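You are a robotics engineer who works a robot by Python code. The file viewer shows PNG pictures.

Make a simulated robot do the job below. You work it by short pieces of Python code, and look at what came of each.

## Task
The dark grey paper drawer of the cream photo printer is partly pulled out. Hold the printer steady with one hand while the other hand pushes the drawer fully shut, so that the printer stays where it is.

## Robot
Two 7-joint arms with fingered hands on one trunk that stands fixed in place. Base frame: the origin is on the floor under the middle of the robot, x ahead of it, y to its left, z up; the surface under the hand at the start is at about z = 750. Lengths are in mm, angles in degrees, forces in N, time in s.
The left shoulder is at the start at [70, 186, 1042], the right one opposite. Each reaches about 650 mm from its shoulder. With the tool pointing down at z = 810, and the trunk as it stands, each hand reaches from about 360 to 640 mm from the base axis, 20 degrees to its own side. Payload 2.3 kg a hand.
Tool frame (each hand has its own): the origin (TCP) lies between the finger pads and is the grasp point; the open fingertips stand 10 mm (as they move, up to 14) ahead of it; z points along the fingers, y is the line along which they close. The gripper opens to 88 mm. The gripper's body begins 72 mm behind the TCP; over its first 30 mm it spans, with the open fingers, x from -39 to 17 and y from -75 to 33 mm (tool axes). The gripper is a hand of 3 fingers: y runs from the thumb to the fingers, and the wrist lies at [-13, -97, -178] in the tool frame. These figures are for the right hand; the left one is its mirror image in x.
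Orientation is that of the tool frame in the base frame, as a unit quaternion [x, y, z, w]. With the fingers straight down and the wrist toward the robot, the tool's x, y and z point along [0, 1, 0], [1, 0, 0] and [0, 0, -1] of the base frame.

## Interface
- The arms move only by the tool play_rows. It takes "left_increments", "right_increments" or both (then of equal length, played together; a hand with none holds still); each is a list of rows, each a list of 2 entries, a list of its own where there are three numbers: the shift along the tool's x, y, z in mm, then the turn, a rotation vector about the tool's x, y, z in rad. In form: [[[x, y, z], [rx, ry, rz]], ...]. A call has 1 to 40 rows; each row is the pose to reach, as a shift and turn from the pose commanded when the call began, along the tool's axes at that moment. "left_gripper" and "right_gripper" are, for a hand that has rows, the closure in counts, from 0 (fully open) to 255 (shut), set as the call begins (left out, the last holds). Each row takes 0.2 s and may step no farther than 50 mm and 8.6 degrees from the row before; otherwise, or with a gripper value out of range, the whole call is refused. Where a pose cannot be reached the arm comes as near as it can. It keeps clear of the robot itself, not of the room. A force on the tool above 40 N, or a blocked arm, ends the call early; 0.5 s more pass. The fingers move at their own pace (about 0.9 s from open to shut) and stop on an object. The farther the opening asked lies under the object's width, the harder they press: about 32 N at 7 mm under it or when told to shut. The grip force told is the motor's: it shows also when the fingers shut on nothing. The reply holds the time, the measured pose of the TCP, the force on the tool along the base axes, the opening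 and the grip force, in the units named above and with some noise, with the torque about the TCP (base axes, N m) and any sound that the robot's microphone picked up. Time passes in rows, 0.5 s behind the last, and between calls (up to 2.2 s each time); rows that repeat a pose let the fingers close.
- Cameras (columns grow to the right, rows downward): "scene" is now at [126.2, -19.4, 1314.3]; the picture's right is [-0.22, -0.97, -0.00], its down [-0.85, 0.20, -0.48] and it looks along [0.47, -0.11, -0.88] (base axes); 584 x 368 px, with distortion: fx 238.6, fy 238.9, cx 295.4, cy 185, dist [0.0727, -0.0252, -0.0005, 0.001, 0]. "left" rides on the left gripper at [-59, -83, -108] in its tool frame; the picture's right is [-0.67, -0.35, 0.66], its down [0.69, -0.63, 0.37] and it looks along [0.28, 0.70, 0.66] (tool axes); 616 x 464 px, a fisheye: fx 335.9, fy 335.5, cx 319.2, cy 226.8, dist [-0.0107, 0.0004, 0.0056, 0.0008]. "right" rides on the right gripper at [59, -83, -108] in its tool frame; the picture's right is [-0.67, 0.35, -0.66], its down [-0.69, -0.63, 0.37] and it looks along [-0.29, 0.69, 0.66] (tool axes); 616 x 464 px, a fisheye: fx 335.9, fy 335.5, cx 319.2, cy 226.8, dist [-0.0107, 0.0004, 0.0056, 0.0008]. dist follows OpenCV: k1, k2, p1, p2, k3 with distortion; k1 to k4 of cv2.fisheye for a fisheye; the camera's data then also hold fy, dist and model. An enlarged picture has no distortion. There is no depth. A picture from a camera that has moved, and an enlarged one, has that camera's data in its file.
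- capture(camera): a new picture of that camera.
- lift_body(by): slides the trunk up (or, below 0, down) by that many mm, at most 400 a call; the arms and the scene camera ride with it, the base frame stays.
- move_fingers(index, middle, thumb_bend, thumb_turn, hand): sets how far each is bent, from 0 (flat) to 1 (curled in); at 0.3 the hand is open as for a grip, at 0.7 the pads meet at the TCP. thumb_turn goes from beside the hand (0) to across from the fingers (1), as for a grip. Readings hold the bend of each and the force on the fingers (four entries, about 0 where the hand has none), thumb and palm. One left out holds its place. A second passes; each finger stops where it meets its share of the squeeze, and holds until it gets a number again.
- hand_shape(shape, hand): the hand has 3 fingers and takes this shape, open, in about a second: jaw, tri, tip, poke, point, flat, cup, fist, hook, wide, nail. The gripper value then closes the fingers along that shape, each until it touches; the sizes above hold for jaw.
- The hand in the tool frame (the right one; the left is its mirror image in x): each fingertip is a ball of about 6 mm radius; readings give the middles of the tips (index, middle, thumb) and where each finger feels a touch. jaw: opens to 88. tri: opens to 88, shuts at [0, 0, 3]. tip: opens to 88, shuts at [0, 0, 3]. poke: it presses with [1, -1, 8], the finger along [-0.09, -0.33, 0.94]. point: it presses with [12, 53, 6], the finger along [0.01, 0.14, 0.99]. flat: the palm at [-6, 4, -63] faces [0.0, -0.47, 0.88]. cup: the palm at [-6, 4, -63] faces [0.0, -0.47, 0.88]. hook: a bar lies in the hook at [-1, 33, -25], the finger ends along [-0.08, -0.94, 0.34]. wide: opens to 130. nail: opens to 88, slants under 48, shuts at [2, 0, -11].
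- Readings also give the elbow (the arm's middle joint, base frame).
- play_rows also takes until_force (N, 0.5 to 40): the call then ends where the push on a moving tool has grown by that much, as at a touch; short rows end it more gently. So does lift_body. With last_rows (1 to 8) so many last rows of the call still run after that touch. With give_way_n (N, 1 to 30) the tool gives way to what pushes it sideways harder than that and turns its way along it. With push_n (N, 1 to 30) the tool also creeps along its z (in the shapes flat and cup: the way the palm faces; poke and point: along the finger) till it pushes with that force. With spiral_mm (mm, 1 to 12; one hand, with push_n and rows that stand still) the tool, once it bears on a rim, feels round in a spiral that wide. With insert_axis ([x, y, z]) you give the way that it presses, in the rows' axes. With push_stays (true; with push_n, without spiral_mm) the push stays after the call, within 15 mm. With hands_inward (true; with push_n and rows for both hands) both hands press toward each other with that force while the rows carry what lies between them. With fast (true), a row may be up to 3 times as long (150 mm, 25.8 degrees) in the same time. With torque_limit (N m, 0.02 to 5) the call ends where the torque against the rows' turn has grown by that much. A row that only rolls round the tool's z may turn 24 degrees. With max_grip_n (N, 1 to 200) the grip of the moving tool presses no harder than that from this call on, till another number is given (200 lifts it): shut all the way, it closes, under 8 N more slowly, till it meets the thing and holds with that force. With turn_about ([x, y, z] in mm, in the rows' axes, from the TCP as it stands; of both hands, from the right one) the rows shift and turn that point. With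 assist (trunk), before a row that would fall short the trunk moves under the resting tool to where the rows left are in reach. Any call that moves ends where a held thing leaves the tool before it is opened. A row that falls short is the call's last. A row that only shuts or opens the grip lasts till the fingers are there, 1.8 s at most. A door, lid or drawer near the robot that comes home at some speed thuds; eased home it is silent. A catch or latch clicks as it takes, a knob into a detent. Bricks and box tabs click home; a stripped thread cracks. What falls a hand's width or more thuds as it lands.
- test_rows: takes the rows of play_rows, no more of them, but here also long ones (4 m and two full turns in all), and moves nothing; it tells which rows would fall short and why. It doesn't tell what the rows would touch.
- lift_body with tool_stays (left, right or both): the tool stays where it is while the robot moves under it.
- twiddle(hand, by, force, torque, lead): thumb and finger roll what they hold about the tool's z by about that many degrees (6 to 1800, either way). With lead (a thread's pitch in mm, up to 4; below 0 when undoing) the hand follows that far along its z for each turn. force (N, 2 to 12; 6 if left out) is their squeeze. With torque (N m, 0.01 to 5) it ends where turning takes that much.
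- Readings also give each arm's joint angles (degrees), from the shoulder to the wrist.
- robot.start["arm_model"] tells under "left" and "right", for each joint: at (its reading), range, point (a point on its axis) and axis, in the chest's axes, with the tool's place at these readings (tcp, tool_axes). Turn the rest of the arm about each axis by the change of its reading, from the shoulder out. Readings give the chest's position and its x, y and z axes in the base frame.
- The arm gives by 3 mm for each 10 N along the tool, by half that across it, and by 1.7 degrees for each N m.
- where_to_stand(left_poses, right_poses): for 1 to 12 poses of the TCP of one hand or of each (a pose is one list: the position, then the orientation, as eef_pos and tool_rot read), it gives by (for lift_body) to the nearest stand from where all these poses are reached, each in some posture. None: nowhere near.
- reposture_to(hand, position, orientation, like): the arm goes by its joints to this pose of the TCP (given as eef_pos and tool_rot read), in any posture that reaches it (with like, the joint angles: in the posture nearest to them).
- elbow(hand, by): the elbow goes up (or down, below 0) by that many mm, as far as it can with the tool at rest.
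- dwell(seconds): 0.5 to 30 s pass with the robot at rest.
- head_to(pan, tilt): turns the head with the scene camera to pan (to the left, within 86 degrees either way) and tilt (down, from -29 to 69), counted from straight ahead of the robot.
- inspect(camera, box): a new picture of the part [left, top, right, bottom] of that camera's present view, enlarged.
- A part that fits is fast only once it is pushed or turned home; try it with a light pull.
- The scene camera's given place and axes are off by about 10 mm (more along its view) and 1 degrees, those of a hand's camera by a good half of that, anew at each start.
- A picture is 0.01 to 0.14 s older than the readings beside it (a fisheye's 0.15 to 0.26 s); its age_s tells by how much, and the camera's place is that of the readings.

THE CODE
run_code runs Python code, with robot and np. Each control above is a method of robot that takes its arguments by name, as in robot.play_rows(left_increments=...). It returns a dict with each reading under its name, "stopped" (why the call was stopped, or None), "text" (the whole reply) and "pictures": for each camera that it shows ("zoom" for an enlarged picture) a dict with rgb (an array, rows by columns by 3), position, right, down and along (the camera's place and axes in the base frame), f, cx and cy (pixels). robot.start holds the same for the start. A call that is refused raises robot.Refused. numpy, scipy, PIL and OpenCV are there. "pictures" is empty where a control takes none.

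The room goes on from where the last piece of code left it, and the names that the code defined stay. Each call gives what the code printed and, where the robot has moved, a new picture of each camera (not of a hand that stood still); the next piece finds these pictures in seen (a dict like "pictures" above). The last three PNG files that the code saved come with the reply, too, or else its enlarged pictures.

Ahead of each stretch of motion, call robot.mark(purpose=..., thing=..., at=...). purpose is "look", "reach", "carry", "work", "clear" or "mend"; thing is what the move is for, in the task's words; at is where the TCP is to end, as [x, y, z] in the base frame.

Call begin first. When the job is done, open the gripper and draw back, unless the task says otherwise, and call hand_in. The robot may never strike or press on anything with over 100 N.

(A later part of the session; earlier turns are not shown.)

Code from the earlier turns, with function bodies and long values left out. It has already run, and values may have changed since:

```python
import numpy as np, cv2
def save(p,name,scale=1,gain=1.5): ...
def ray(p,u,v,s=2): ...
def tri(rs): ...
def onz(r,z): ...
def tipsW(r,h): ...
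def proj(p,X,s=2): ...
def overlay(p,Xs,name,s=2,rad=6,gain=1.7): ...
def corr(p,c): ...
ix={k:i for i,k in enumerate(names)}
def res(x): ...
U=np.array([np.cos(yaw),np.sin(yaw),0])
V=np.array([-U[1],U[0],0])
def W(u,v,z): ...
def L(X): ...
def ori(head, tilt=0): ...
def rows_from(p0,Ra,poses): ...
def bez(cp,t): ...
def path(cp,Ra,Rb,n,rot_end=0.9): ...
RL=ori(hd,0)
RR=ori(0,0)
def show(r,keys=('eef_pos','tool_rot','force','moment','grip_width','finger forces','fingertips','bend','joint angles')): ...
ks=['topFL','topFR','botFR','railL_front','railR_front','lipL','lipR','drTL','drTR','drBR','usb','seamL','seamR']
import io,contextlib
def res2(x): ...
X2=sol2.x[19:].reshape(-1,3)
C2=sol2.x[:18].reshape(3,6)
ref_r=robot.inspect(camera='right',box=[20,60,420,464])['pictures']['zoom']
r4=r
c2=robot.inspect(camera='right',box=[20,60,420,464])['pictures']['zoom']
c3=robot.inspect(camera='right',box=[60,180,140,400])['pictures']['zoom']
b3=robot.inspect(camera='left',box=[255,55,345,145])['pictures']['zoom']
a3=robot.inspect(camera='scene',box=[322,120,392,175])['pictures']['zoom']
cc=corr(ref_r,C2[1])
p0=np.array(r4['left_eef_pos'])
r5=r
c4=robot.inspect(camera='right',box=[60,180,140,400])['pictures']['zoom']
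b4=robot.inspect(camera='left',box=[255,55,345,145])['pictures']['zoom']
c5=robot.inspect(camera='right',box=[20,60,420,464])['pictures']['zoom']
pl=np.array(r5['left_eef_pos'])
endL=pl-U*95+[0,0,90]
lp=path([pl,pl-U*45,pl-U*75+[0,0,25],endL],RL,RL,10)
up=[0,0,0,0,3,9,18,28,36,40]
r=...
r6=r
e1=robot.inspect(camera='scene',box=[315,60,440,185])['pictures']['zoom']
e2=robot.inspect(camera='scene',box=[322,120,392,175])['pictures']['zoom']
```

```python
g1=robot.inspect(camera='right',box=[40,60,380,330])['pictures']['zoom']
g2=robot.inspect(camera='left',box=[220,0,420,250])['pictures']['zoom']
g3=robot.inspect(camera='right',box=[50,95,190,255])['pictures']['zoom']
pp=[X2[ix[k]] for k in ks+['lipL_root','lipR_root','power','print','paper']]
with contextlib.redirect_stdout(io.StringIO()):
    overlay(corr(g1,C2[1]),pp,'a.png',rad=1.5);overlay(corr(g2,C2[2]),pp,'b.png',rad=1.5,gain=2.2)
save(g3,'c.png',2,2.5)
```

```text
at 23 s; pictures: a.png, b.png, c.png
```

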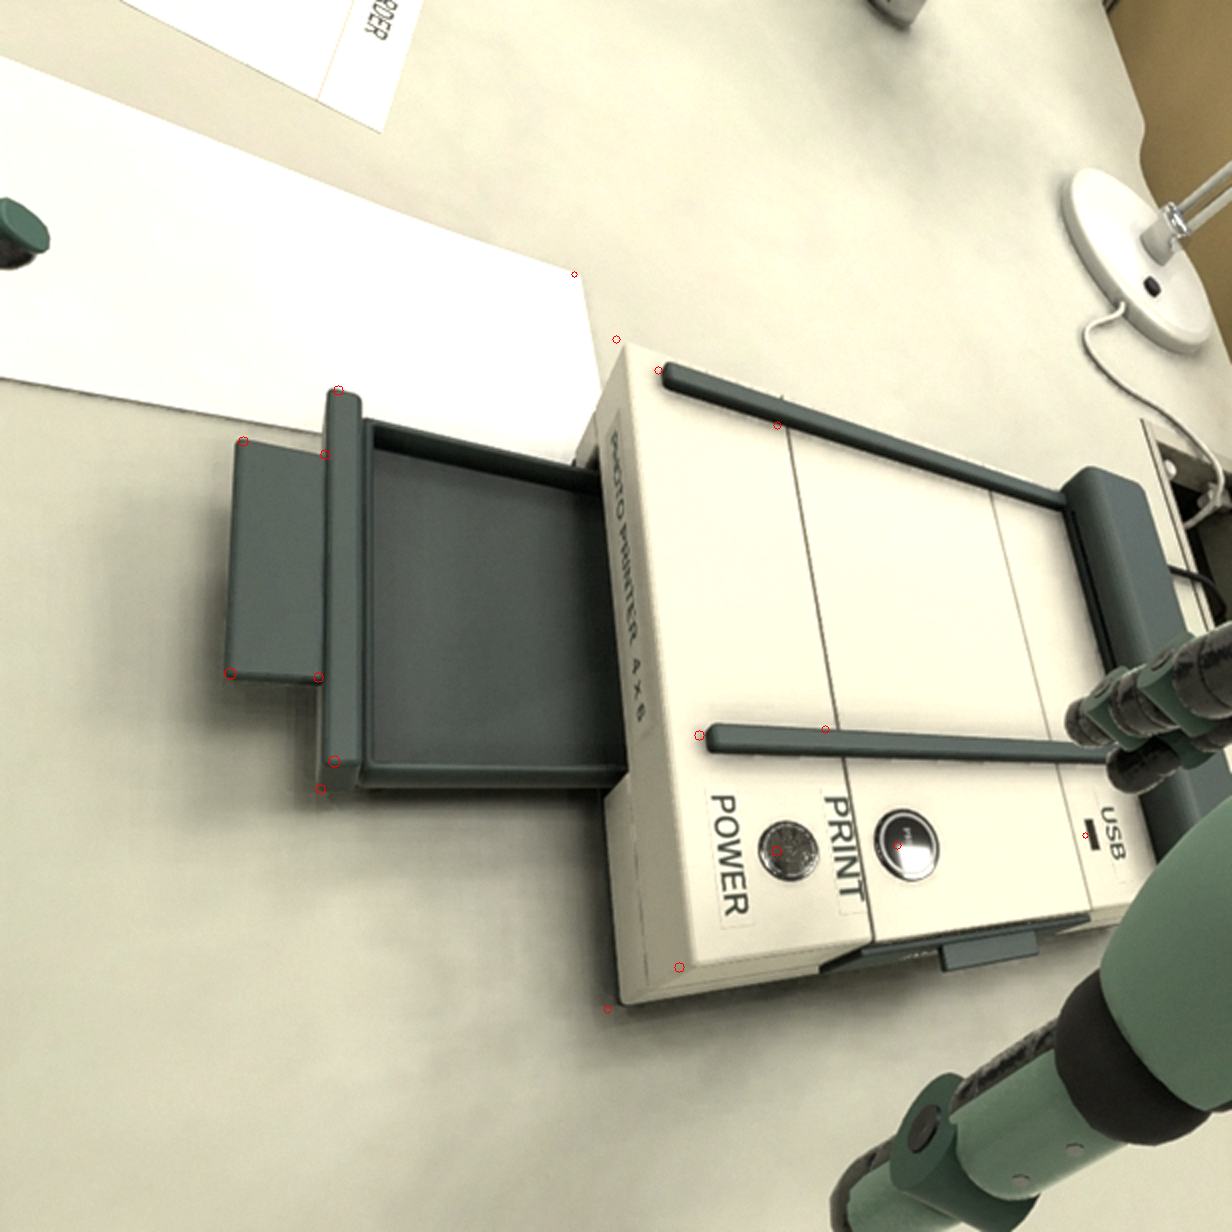

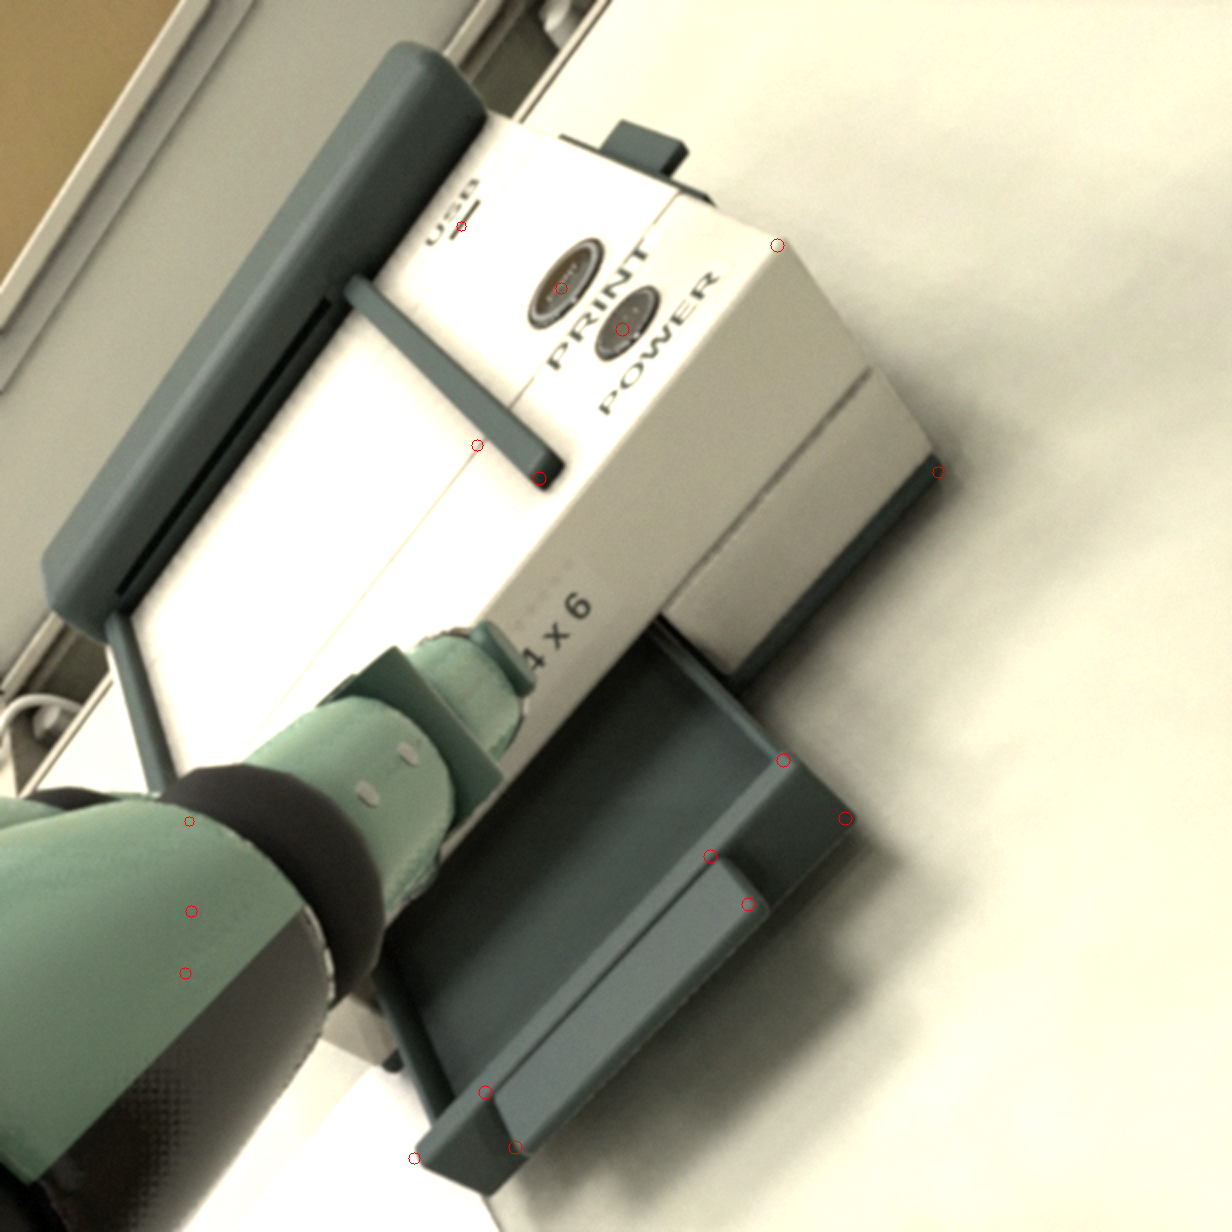

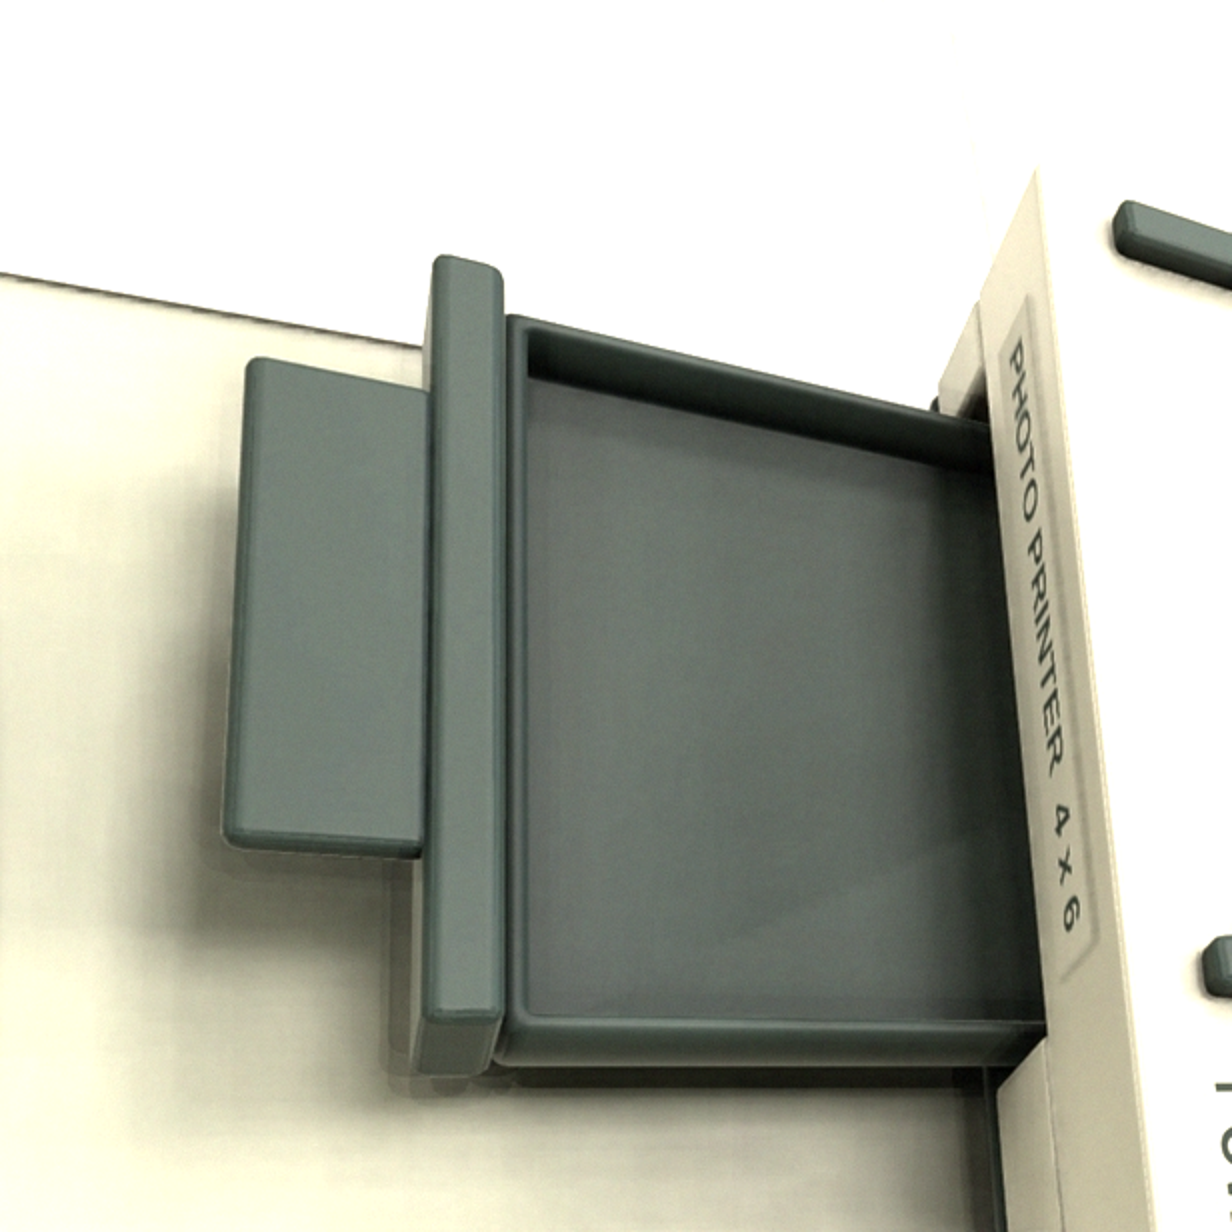

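```python
tipM=np.array([8.7,88.5,-15.5])
pl=np.array(r6['left_eef_pos']);pr=np.array(r6['right_eef_pos'])
pL=W(-106,-68,782)-RL@tipM
pR=W(90,-73,836)
lp=path([pl,pl-U*8-[0,0,45],pL-U*14,pL],RL,RL,11)
rp=path([pr,pr+[90,30,-5],pR+[0,0,60],pR],RR,RR,11)
robot.mark(purpose='mend',thing='photo printer: take hold again, as the paper drawer came back out',at=[float(a) for a in pR])
r=robot.play_rows(left_increments=rows_from(pl,RL,lp),right_increments=rows_from(pr,RR,rp),right_gripper=80)
show(r,('eef_pos','force'));print([l for l in r['text'].split('\n') if 'heard' in l])
r7=r
if not r['stopped']:
    robot.mark(purpose='work',thing='photo printer: hold it steady',at=[float(a) for a in W(90,-73,829)])
    gap=r['right_eef_pos'][2]-831
    r=robot.play_rows(right_increments=[[[0,0,float(gap*a)],[0,0,0]] for a in (0.5,1,1,1,1,1,1,1)],push_n=20,push_stays=True)
    print(r['text']);show(r,())
r8=r
```

```text
t 26.6 stopped None
  left eef_pos [347.2, -119.3, 768.5]
  left force [-0.3, -0.2, 0.1]
  left tips(u,v,z) [[-116.9, -86.1, 784.2], [-107.7, -67.7, 780.6], [-145.4, -111.2, 808.1]]
  right eef_pos [549.9, -317.1, 836.6]
  right force [0.3, -0.5, 0.1]
  right tips(u,v,z) [[109.1, -44.3, 832.0], [119.9, -54.3, 834.1], [62.3, -98.6, 835.2]]
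[]
time: 28.7
left_eef_pos: [346.9, -116.6, 769.5]
left_tool_rot: [0.923, 0.384, -0.001, -0.006]
left_force: [-0.3, 0.0, 0.6]
left_mean force: [0.11, -0.14, 0.02]
left_moment: [-0.01, 0.03, 0.01]
left_grip_width: 0.0
left_grasp_force: 0.1
left_shape: flat
left_bend: [0.02, 0.01, 0.7, 0.0]
left_finger forces: [0.0, 0.0, 0.0, 0.0, 0.1, 0.0]
left_fingertips: [[-9.2, 78.0, -16.8], [9.2, 87.3, -13.3], [-34.1, 49.0, -40.4]]
left_joint angles: [97.3, -6.3, 60.2, 96.7, 51.1, 45.1, -97.4]
left_elbow: [293.5, 140.4, 1054.8]
right_eef_pos: [551.6, -317.2, 828.9]
right_tool_rot: [0.708, 0.706, 0.002, 0.003]
right_force: [3.2, -2.2, 19.5]
right_mean force: [2.56, -2.24, 21.51]
right_still pressing with: 20
right_moment: [-0.04, 0.09, -0.08]
right_grip_width: 61.1
right_grasp_force: 7.7
right_shape: jaw
right_bend: [0.42, 0.43, 0.42, 0.99]
right_finger forces: [0.9, 7.9, 0.0, 0.0, 10.5, 0.0]
right_fingertips: [[6.2, 36.1, 4.3], [-8.9, 35.9, 2.7], [0.3, -36.5, 2.9]]
right_touch: [[9.4, 38.9, 9.8], [-8.0, 35.6, 9.9], [3.4, -41.0, 8.8]]
right_joint angles: [105.7, 1.4, -45.2, 57.7, -92.9, 41.6, 113.4]
right_elbow: [294.4, -207.3, 1082.1]
right joints allow a turn about the tool's z of: [30.0, -20.0]
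trunk travel left (down, up): [-595.0, 245.0]
chest position: [0.8, -1.6, 1037.9]
chest axes: [[1.0, -0.0001, -0.0011], [0.0001, 1.0, 0.0], [0.0011, 0.0, 1.0]]
head pan, tilt: [-12.9, 61.0]
t 28.7 stopped None
  left tips(u,v,z) [[-119.0, -84.3, 785.3], [-109.9, -65.8, 781.8], [-147.5, -109.5, 809.2]]
  right tips(u,v,z) [[110.4, -41.4, 824.8], [121.0, -52.2, 826.5], [63.3, -97.0, 825.7]]
at 29 s; pictures: scene, right, left
```

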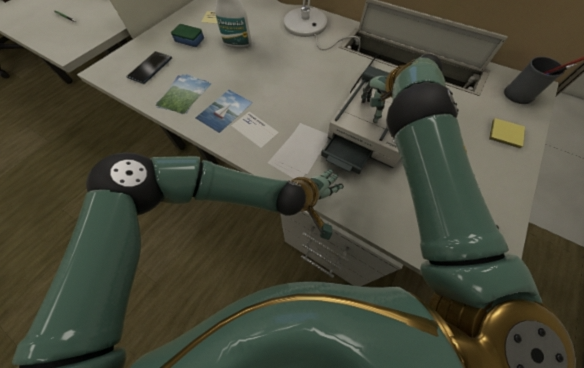

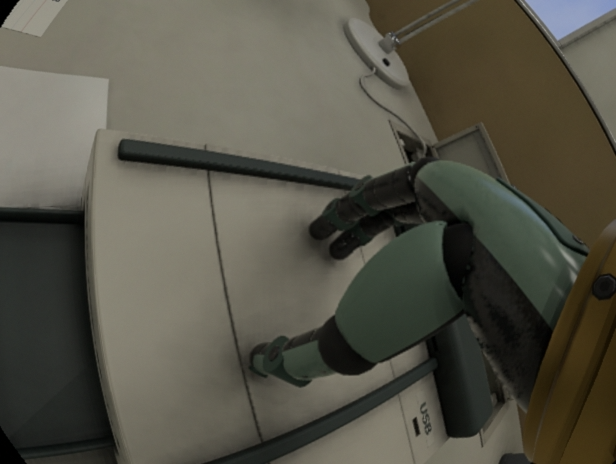

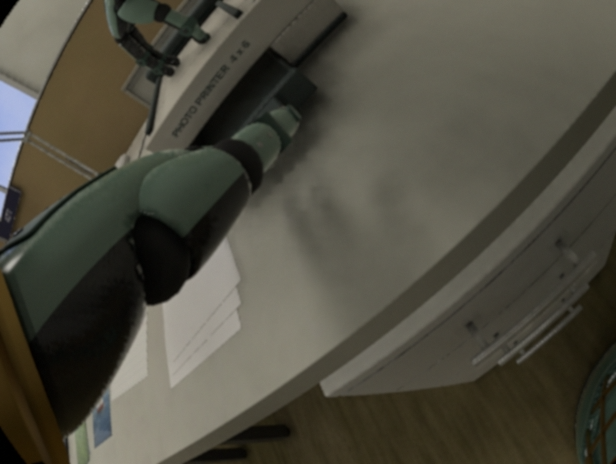

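```python
p0=np.array(r8['left_eef_pos'])
robot.mark(purpose='work',thing='paper drawer: push it shut',at=[float(a) for a in p0+U*82-[0,0,1]])
fw=[3,7,11,15,19]+list(range(23,68,4))
r=robot.play_rows(left_increments=[[[0,float(f),min(1.0,f/15)],[0,0,0]] for f in fw],until_force=12)
print(r['text']);show(r,())
r9=r
c6=robot.inspect(camera='right',box=[10,150,150,420])['pictures']['zoom']
a6=robot.inspect(camera='scene',box=[312,120,392,180])['pictures']['zoom']
save(a6,'a.png',2,2);save(c6,'b.png',2,2)
```

```text
time: 32.5
left_eef_pos: [395.4, -164.9, 767.9]
left_tool_rot: [0.923, 0.384, 0.0, 0.0]
left_force: [-1.0, 0.2, 5.3]
left_moment: [-0.28, -0.32, -0.02]
left_grip_width: 0.0
left_grasp_force: 0.0
left_shape: flat
left_bend: [0.01, 0.0, 0.7, 0.0]
left_finger forces: [0.0, 4.5, 0.0, 0.0, 0.0, 0.0]
left_fingertips: [[-9.6, 78.7, -16.7], [9.3, 90.7, -17.8], [-34.1, 49.0, -40.4]]
left_touch: [-, [9.4, 91.3, -15.5], -]
left_joint angles: [92.5, -17.6, 60.7, 67.1, 70.0, 37.5, -121.2]
left_elbow: [281.4, 97.7, 1032.7]
right_eef_pos: [548.8, -314.8, 829.2]
right_tool_rot: [0.706, 0.708, 0.001, 0.002]
right_force: [0.9, -0.1, 17.6]
right_still pressing with: 20
right_moment: [0.03, 0.09, 0.0]
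right_grip_width: 56.4
right_grasp_force: 1.0
right_shape: jaw
right_bend: [0.44, 0.44, 0.45, 1.0]
right_finger forces: [3.2, 5.7, 0.1, 0.1, 9.7, 0.0]
right_fingertips: [[5.2, 33.0, 3.4], [-8.8, 34.4, 2.5], [-1.3, -36.3, 2.3]]
right_touch: [[8.0, 37.4, 8.7], [-7.5, 34.7, 9.4], [1.5, -39.8, 8.9]]
right_joint angles: [105.7, 1.4, -45.4, 57.4, -93.3, 42.0, 113.8]
right_elbow: [297.0, -207.7, 1083.5]
left joints allow a turn about the tool's z of: [10.0, -30.0]
trunk travel left (down, up): [-595.0, 245.0]
chest position: [-0.4, 0.5, 1035.5]
chest axes: [[1.0, 0.0, 0.0004], [0.0, 1.0, -0.0007], [-0.0004, 0.0007, 1.0]]
head pan, tilt: [-12.9, 61.0]
t 32.5 stopped None
  left tips(u,v,z) [[-50.1, -84.1, 784.6], [-38.2, -65.1, 785.7], [-79.6, -108.9, 808.3]]
  right tips(u,v,z) [[105.1, -44.5, 825.9], [116.0, -53.3, 826.9], [61.1, -98.4, 826.7]]
at 33 s; pictures: scene, right, left, a.png, b.png
```

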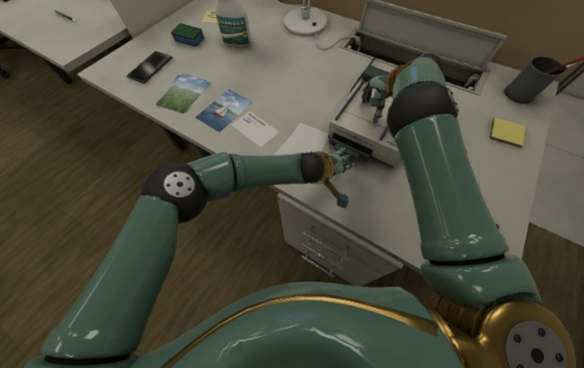

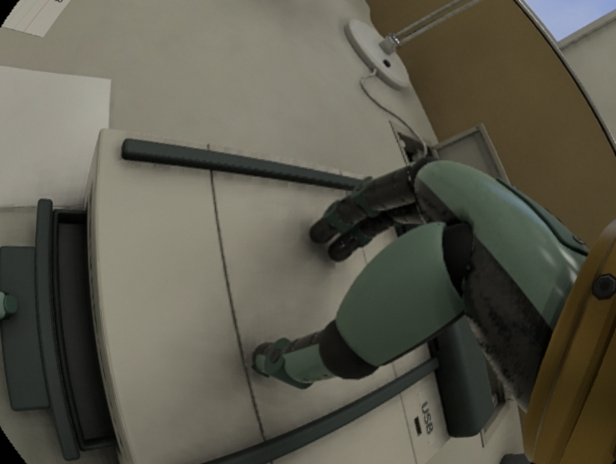

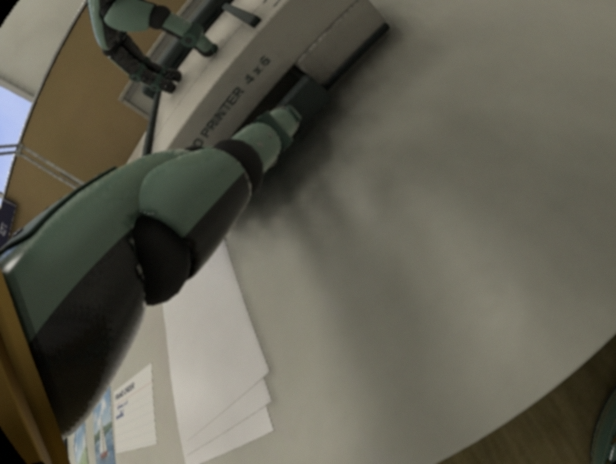

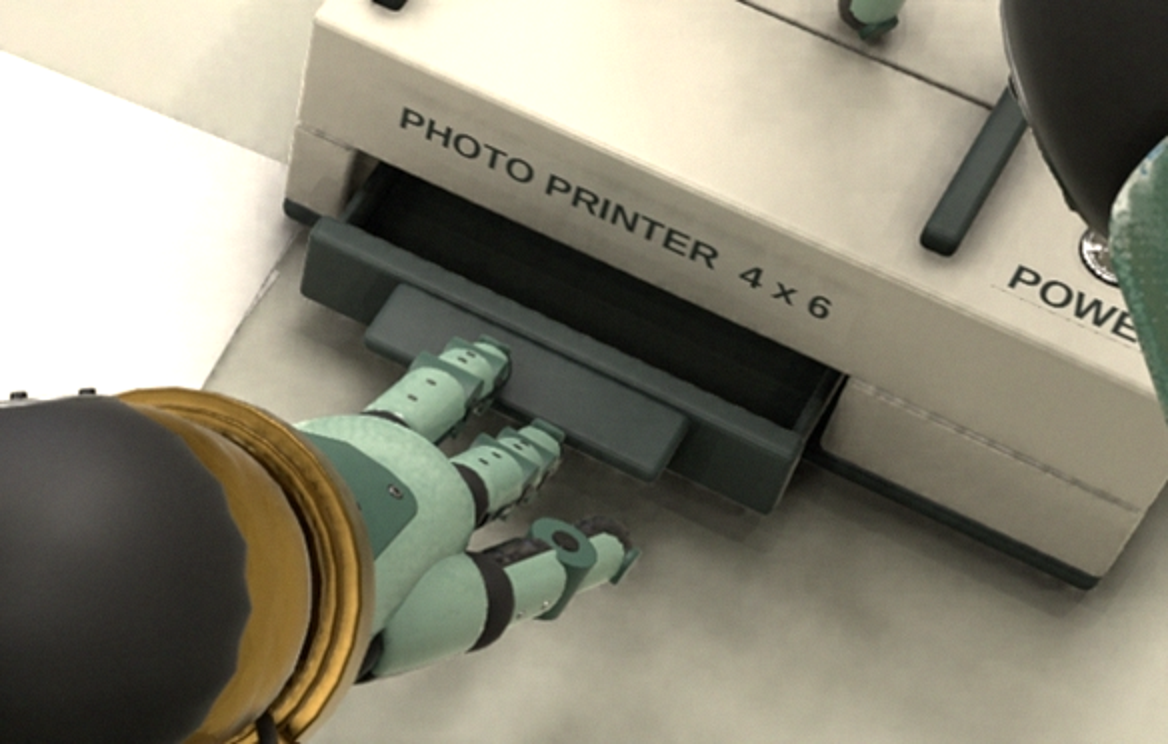

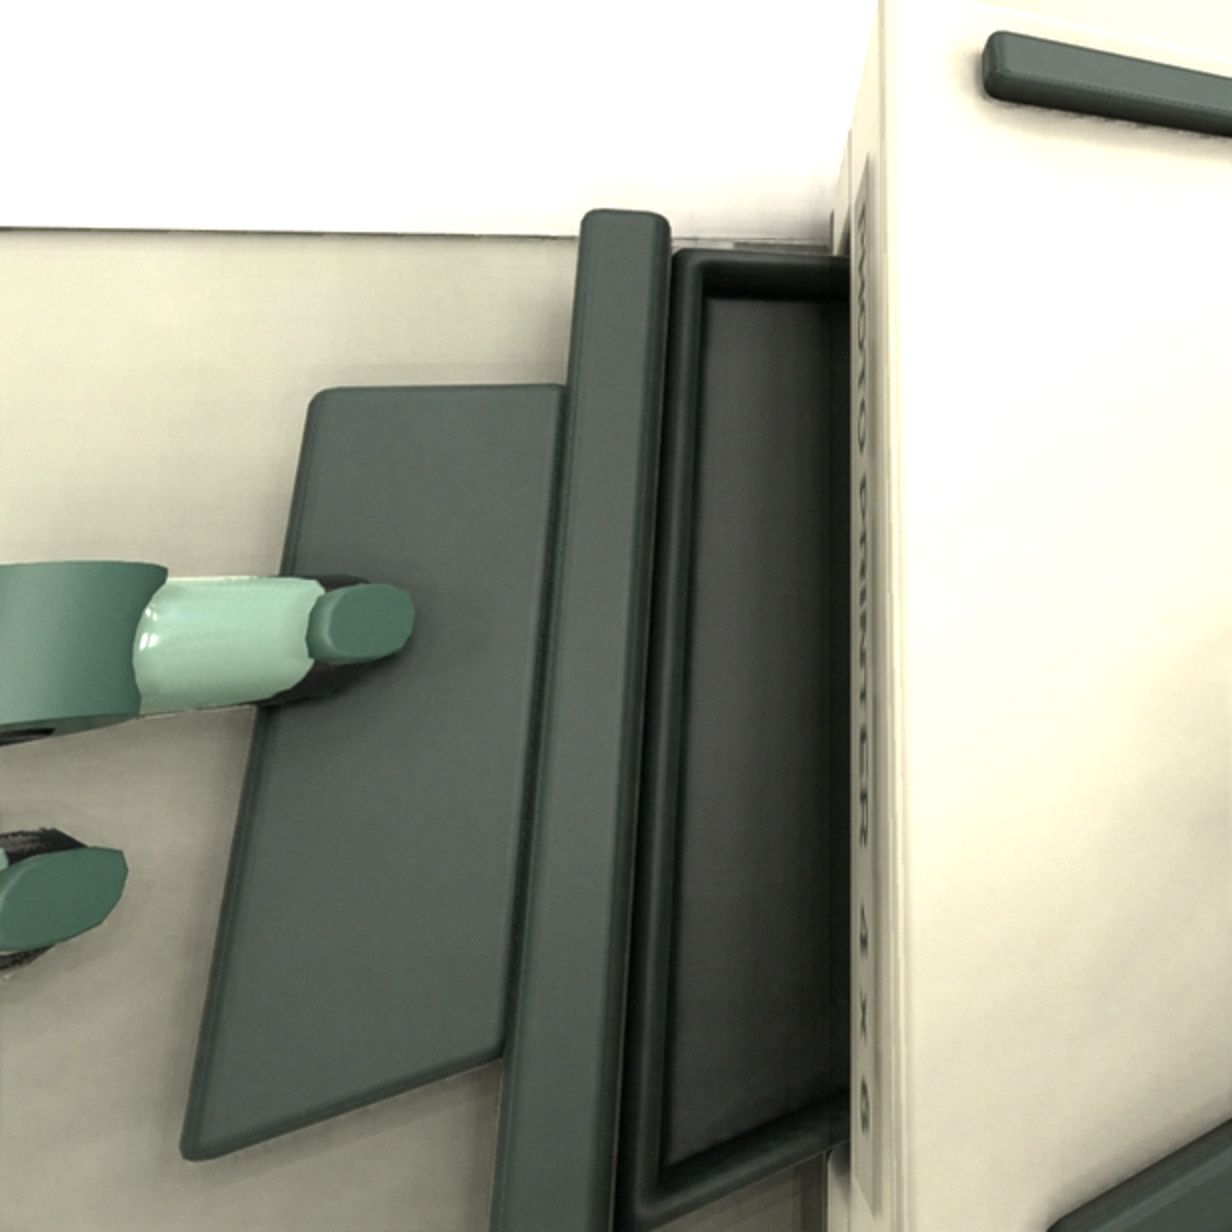

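```python
def uvz(du,dv,dz): return [[float(dv),float(du),float(-dz)],[0,0,0]]
print(np.round(RL,2), np.round(V,2))
loop=[(0,0,3),(-2,-3,7),(-7,-14,8),(-12,-31,8),(-15,-46,7),(-16,-53,5)]
rest=[(-16,-53,-3),(-13,-53,-9),(0,-53,-10),(12,-53,-10),(24,-53,-10),(32,-53,-10)]
t=robot.test_rows(left_increments=[uvz(*a) for a in loop+rest])
print(t['text'])
cc=corr(c6,C2[1])
for n,uv,z in [('lipL',(312,392),781),('lipR',(185,1155),781),('lipLroot',(566,386),781),('lipRroot',(502,1052),781),('plateL',(620,211),783),('nail',(413,612),787),('fingerL',(250,577),794),('fingerR',(250,706),794),('indexnail',(127,872),785),('rail',(1000,55),823.6)]:
    print(n,np.round(L(onz(ray(cc,*uv),z)),1))
```

```text
[[ 0.71  0.7   0.  ]
 [ 0.7  -0.71  0.  ]
 [ 0.    0.   -1.  ]] [0.71 0.7  0.  ]
left hand would fall short: row 10, 11, 12 (row 10: joint 2 at its end (1 is at the shoulder); short by 5.0 mm and 0.0 degrees; no clear posture reaches the last pose from here; it does with the tool turned by [-11.0, -11.0, 0.0] degrees about the base axes; with assist the robot looks for a place from which the rows are in reach)
left fingertips at the last pose, as now bent (base frame): [[429.0, -288.0, 771.0], [452.0, -283.0, 772.0], [391.0, -284.0, 794.0]]
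lipL [-41.4 -38.4 781. ]
lipR [ -40.2 -107.1  781. ]
lipLroot [-23.4 -38.1 781. ]
lipRroot [ -22.7 -107.3  781. ]
plateL [-20.2 -15.1 783. ]
nail [-31.5 -64.  787. ]
fingerL [-40.1 -60.3 794. ]
fingerR [-38.7 -71.8 794. ]
indexnail [-45.2 -83.3 785. ]
rail [ 14.1  -8.3 823.6]
at 33 s; pictures: scene
```

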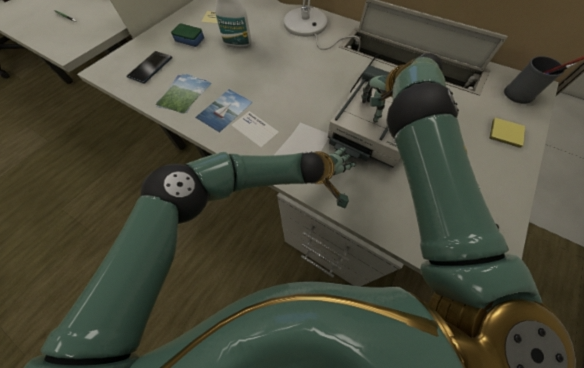

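```python
p0=np.array(r9['left_eef_pos'])
robot.mark(purpose='mend',thing='paper drawer: set the fingertip against the lip again and push it shut',at=[float(a) for a in p0+U*15-[0,0,4]])
seq=[(-1,3),(-5,5),(-10,5),(-14.5,3),(-17,-0.5),(-16,-3.6),(-12,-4.2)]+[(d,-4.2) for d in (-8,-4,0,3.5,6.5,8.5,10)]+[(10+1.1*i,-4.2) for i in range(1,14)]
r=robot.play_rows(left_increments=[uvz(a,0,b) for a,b in seq],until_force=11)
print(r['text']);show(r,())
r10=r
c7=robot.inspect(camera='right',box=[50,180,130,400])['pictures']['zoom']
b7=robot.inspect(camera='left',box=[255,55,345,145])['pictures']['zoom']
a7=robot.inspect(camera='scene',box=[322,120,392,175])['pictures']['zoom']
save(a7,'a.png',2,2);save(b7,'b.png',2,3);save(c7,'c.png',2,2.2)
```

```text
time: 38.0
left_eef_pos: [412.7, -181.7, 771.7]
left_tool_rot: [0.924, 0.383, 0.011, 0.022]
left_force: [-0.2, 0.0, 7.3]
left_moment: [-0.36, -0.51, -0.02]
left_grip_width: 0.0
left_grasp_force: 0.1
left_shape: flat
left_bend: [0.01, 0.04, 0.7, 0.0]
left_finger forces: [0.1, 7.4, 0.1, 0.1, 0.0, 0.0]
left_fingertips: [[-9.6, 78.7, -16.7], [9.5, 85.2, -11.9], [-34.1, 49.0, -40.4]]
left_touch: [-, [8.5, 84.3, -8.3], -]
left_joint angles: [89.8, -21.7, 60.4, 56.7, 72.9, 34.7, -127.2]
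left_elbow: [273.8, 80.9, 1022.2]
right_eef_pos: [547.3, -316.7, 829.6]
right_tool_rot: [0.706, 0.708, 0.001, 0.002]
right_force: [-0.2, -0.9, 20.5]
right_still pressing with: 20
right_moment: [0.0, 0.09, 0.02]
right_grip_width: 56.5
right_grasp_force: 0.3
right_shape: jaw
right_bend: [0.44, 0.44, 0.45, 1.0]
right_finger forces: [2.6, 6.3, 0.0, 0.0, 11.1, 0.0]
right_fingertips: [[5.0, 34.4, 2.6], [-9.0, 34.8, 2.8], [-1.4, -35.5, 1.9]]
right_touch: [[8.0, 37.1, 9.2], [-7.3, 34.5, 9.1], [1.6, -38.8, 8.8]]
right_joint angles: [105.6, 1.5, -45.4, 57.2, -93.4, 42.1, 113.9]
right_elbow: [297.0, -207.7, 1083.5]
left joints allow a turn about the tool's z of: [10.0, -20.0]
trunk travel left (down, up): [-594.0, 246.0]
chest position: [-0.1, 0.7, 1036.8]
chest axes: [[1.0, -0.0001, 0.001], [0.0001, 1.0, -0.0011], [-0.001, 0.0011, 1.0]]
head pan, tilt: [-12.9, 61.0]
heard: click
stopped in row 25 (left hand): the force on the tool changed by as much as was asked; the commanded pose now lies on the row's line, as far along as the tool got
t 38.0 stopped stopped in row 25 (left hand): the force on the tool changed by as much as was asked; the commanded pose now lies on the row's line, as far along as the tool got
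  left tips(u,v,z) [[-26.9, -83.9, 792.2], [-20.3, -64.8, 787.8], [-57.6, -108.7, 814.3]]
  right tips(u,v,z) [[106.5, -46.0, 827.1], [116.8, -55.5, 827.0], [62.0, -100.3, 827.6]]
at 38 s; pictures: scene, left, a.png, b.png, c.png
```

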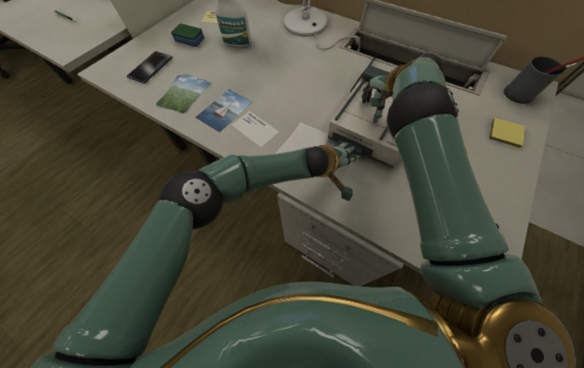

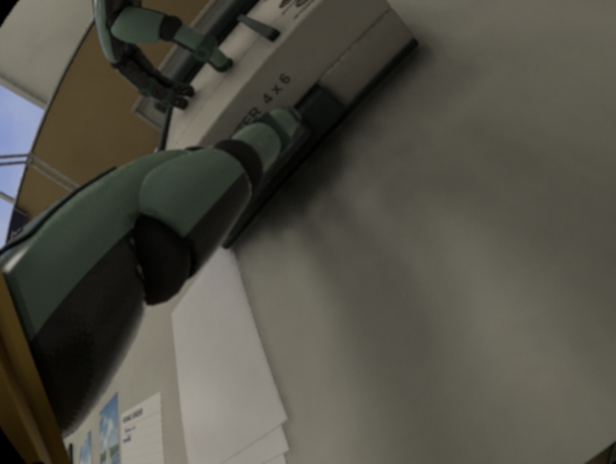

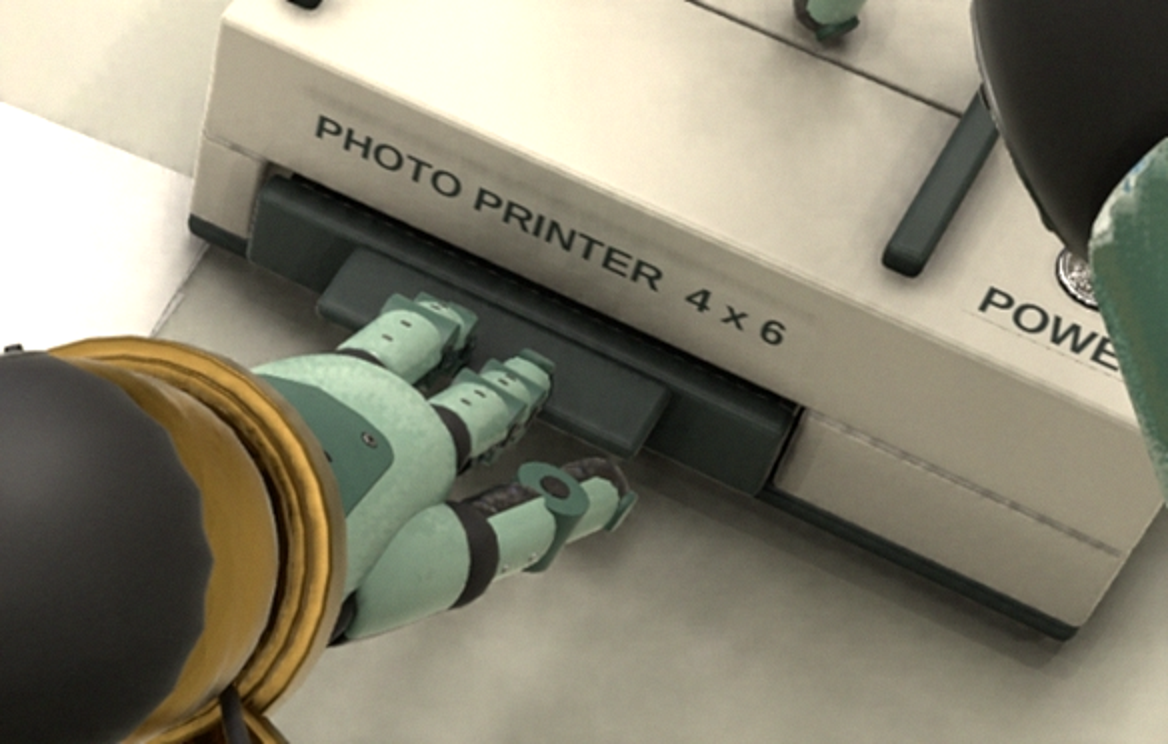

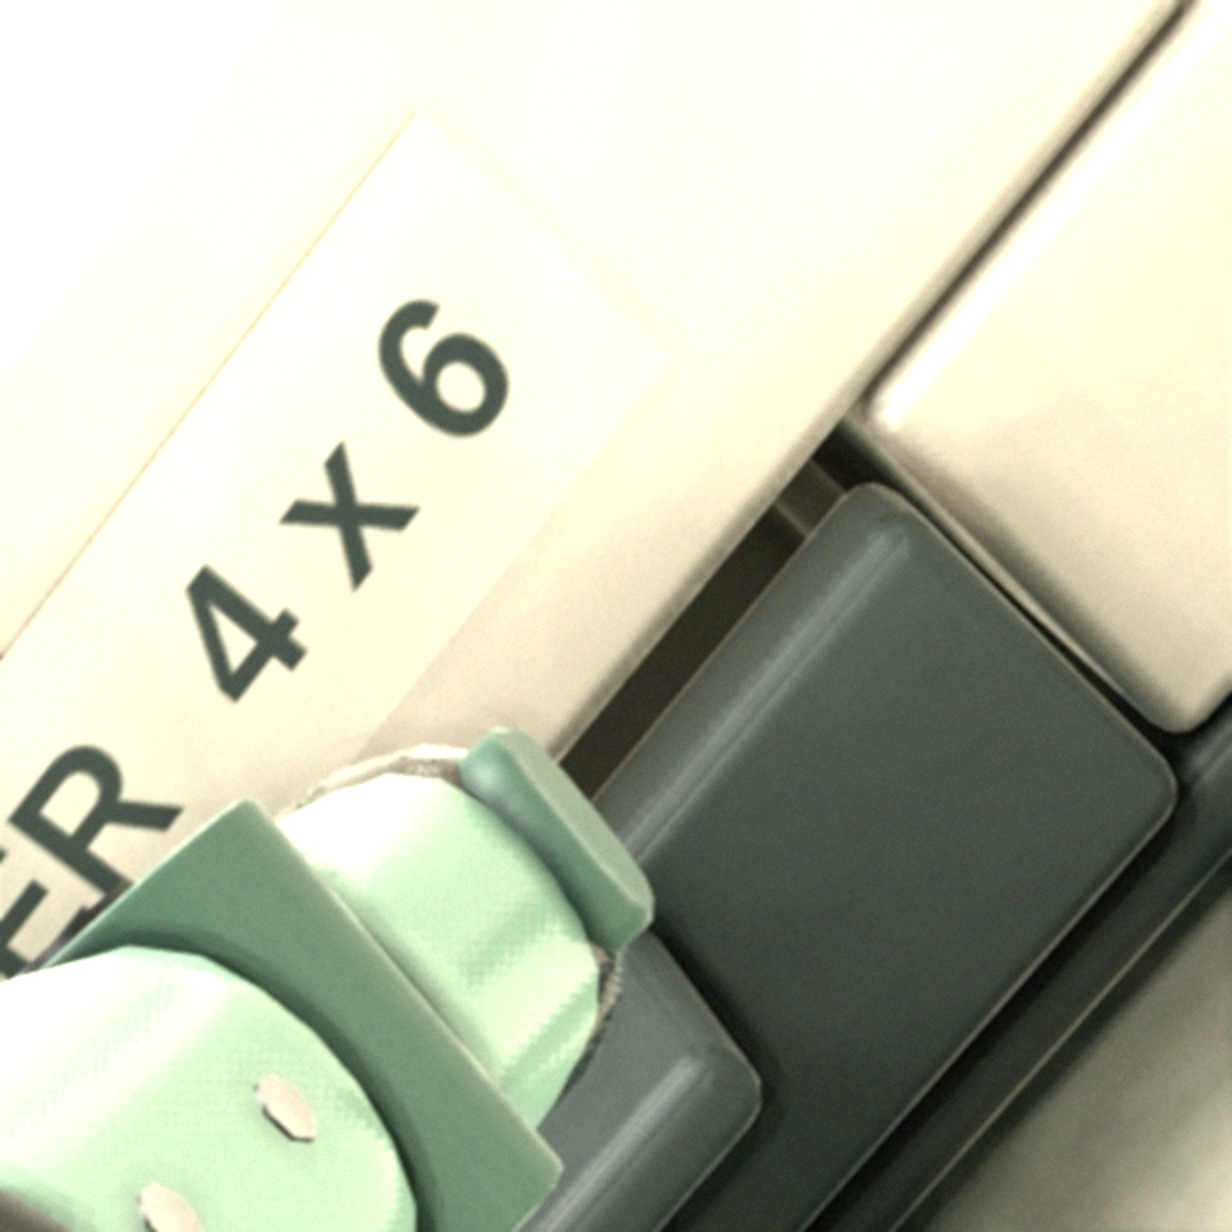

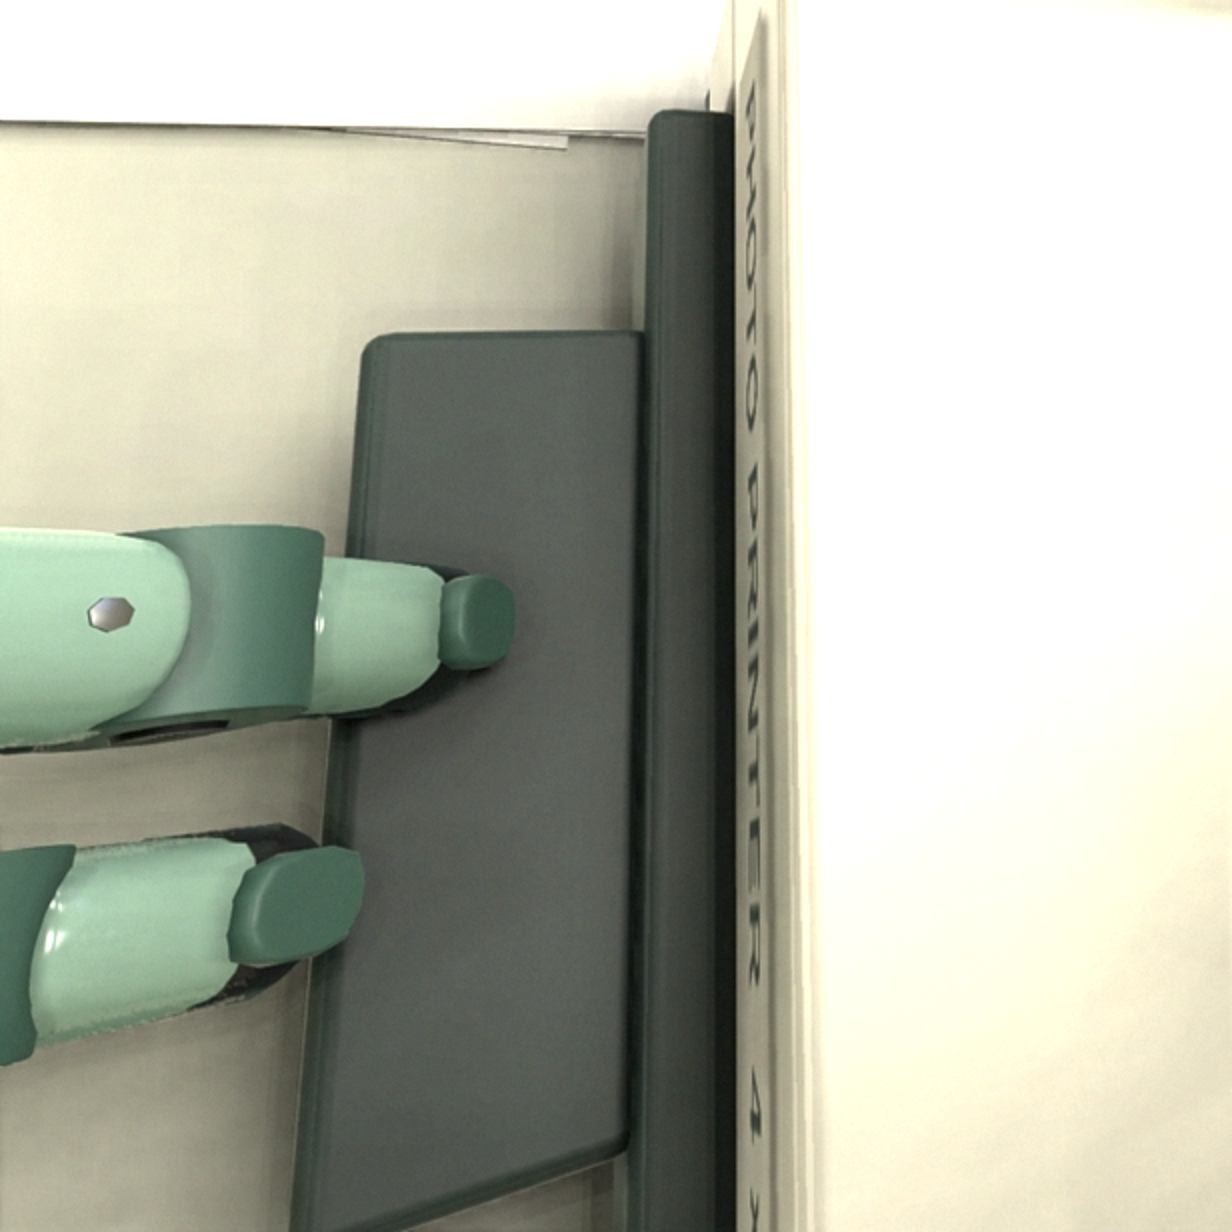

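```python
p0=np.array(r10['left_eef_pos'])
seq=[(0.7,3),(1.5,7),(2,12),(2,19),(0,28),(-7,39),(-20,50),(-37,59),(-54,66),(-67,70),(-72,72)]
robot.mark(purpose='clear',thing='paper drawer',at=[float(a) for a in p0-U*72+[0,0,65]])
r=robot.play_rows(left_increments=[uvz(a,0,b) for a,b in seq])
print(r['text']);show(r,())
r11=r
c8=robot.inspect(camera='right',box=[50,180,130,400])['pictures']['zoom']
a8=robot.inspect(camera='scene',box=[322,120,392,175])['pictures']['zoom']
save(a8,'a.png',2,2);save(c8,'c.png',2,2.2)
```

```text
time: 41.2
left_eef_pos: [362.0, -131.6, 835.5]
left_tool_rot: [0.923, 0.383, 0.006, 0.012]
left_force: [-0.2, 0.5, 0.5]
left_moment: [0.02, 0.01, 0.02]
left_grip_width: 0.0
left_grasp_force: 0.0
left_shape: flat
left_bend: [0.01, 0.01, 0.7, 0.0]
left_finger forces: [0.0, 0.0, 0.0, 0.0, 0.0, 0.0]
left_fingertips: [[-9.9, 78.5, -17.9], [9.9, 89.2, -15.9], [-33.6, 48.1, -38.9]]
left_joint angles: [109.1, -5.8, 65.5, 96.0, 65.9, 43.7, -105.3]
left_elbow: [286.5, 142.3, 1102.0]
right_eef_pos: [549.0, -315.9, 829.4]
right_tool_rot: [0.706, 0.708, 0.001, 0.002]
right_force: [-0.1, -0.4, 21.1]
right_still pressing with: 20
right_moment: [-0.02, 0.07, 0.02]
right_grip_width: 56.3
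right_grasp_force: 0.3
right_shape: jaw
right_bend: [0.44, 0.45, 0.45, 1.0]
right_finger forces: [4.0, 6.3, 0.0, 0.0, 10.8, 0.0]
right_fingertips: [[5.0, 34.4, 2.6], [-9.1, 34.2, 3.1], [-0.7, -35.9, 1.3]]
right_touch: [[9.2, 37.7, 9.4], [-8.1, 34.5, 9.0], [2.2, -40.4, 9.0]]
right_joint angles: [105.7, 1.5, -45.4, 57.4, -93.2, 42.0, 113.6]
right_elbow: [297.0, -207.7, 1083.5]
left joints allow a turn about the tool's z of: [20.0, -50.0]
trunk travel left (down, up): [-594.0, 246.0]
chest position: [0.5, 0.9, 1037.1]
chest axes: [[1.0, 0.0, 0.0002], [0.0, 1.0, -0.0011], [-0.0002, 0.0011, 1.0]]
head pan, tilt: [-12.9, 61.0]
t 41.2 stopped None
  left tips(u,v,z) [[-97.9, -84.9, 855.5], [-87.3, -65.1, 853.8], [-128.7, -108.9, 875.6]]
  right tips(u,v,z) [[107.1, -44.2, 826.9], [117.0, -54.3, 826.5], [61.9, -98.3, 827.9]]
at 41 s; pictures: scene, left, a.png, c.png
```

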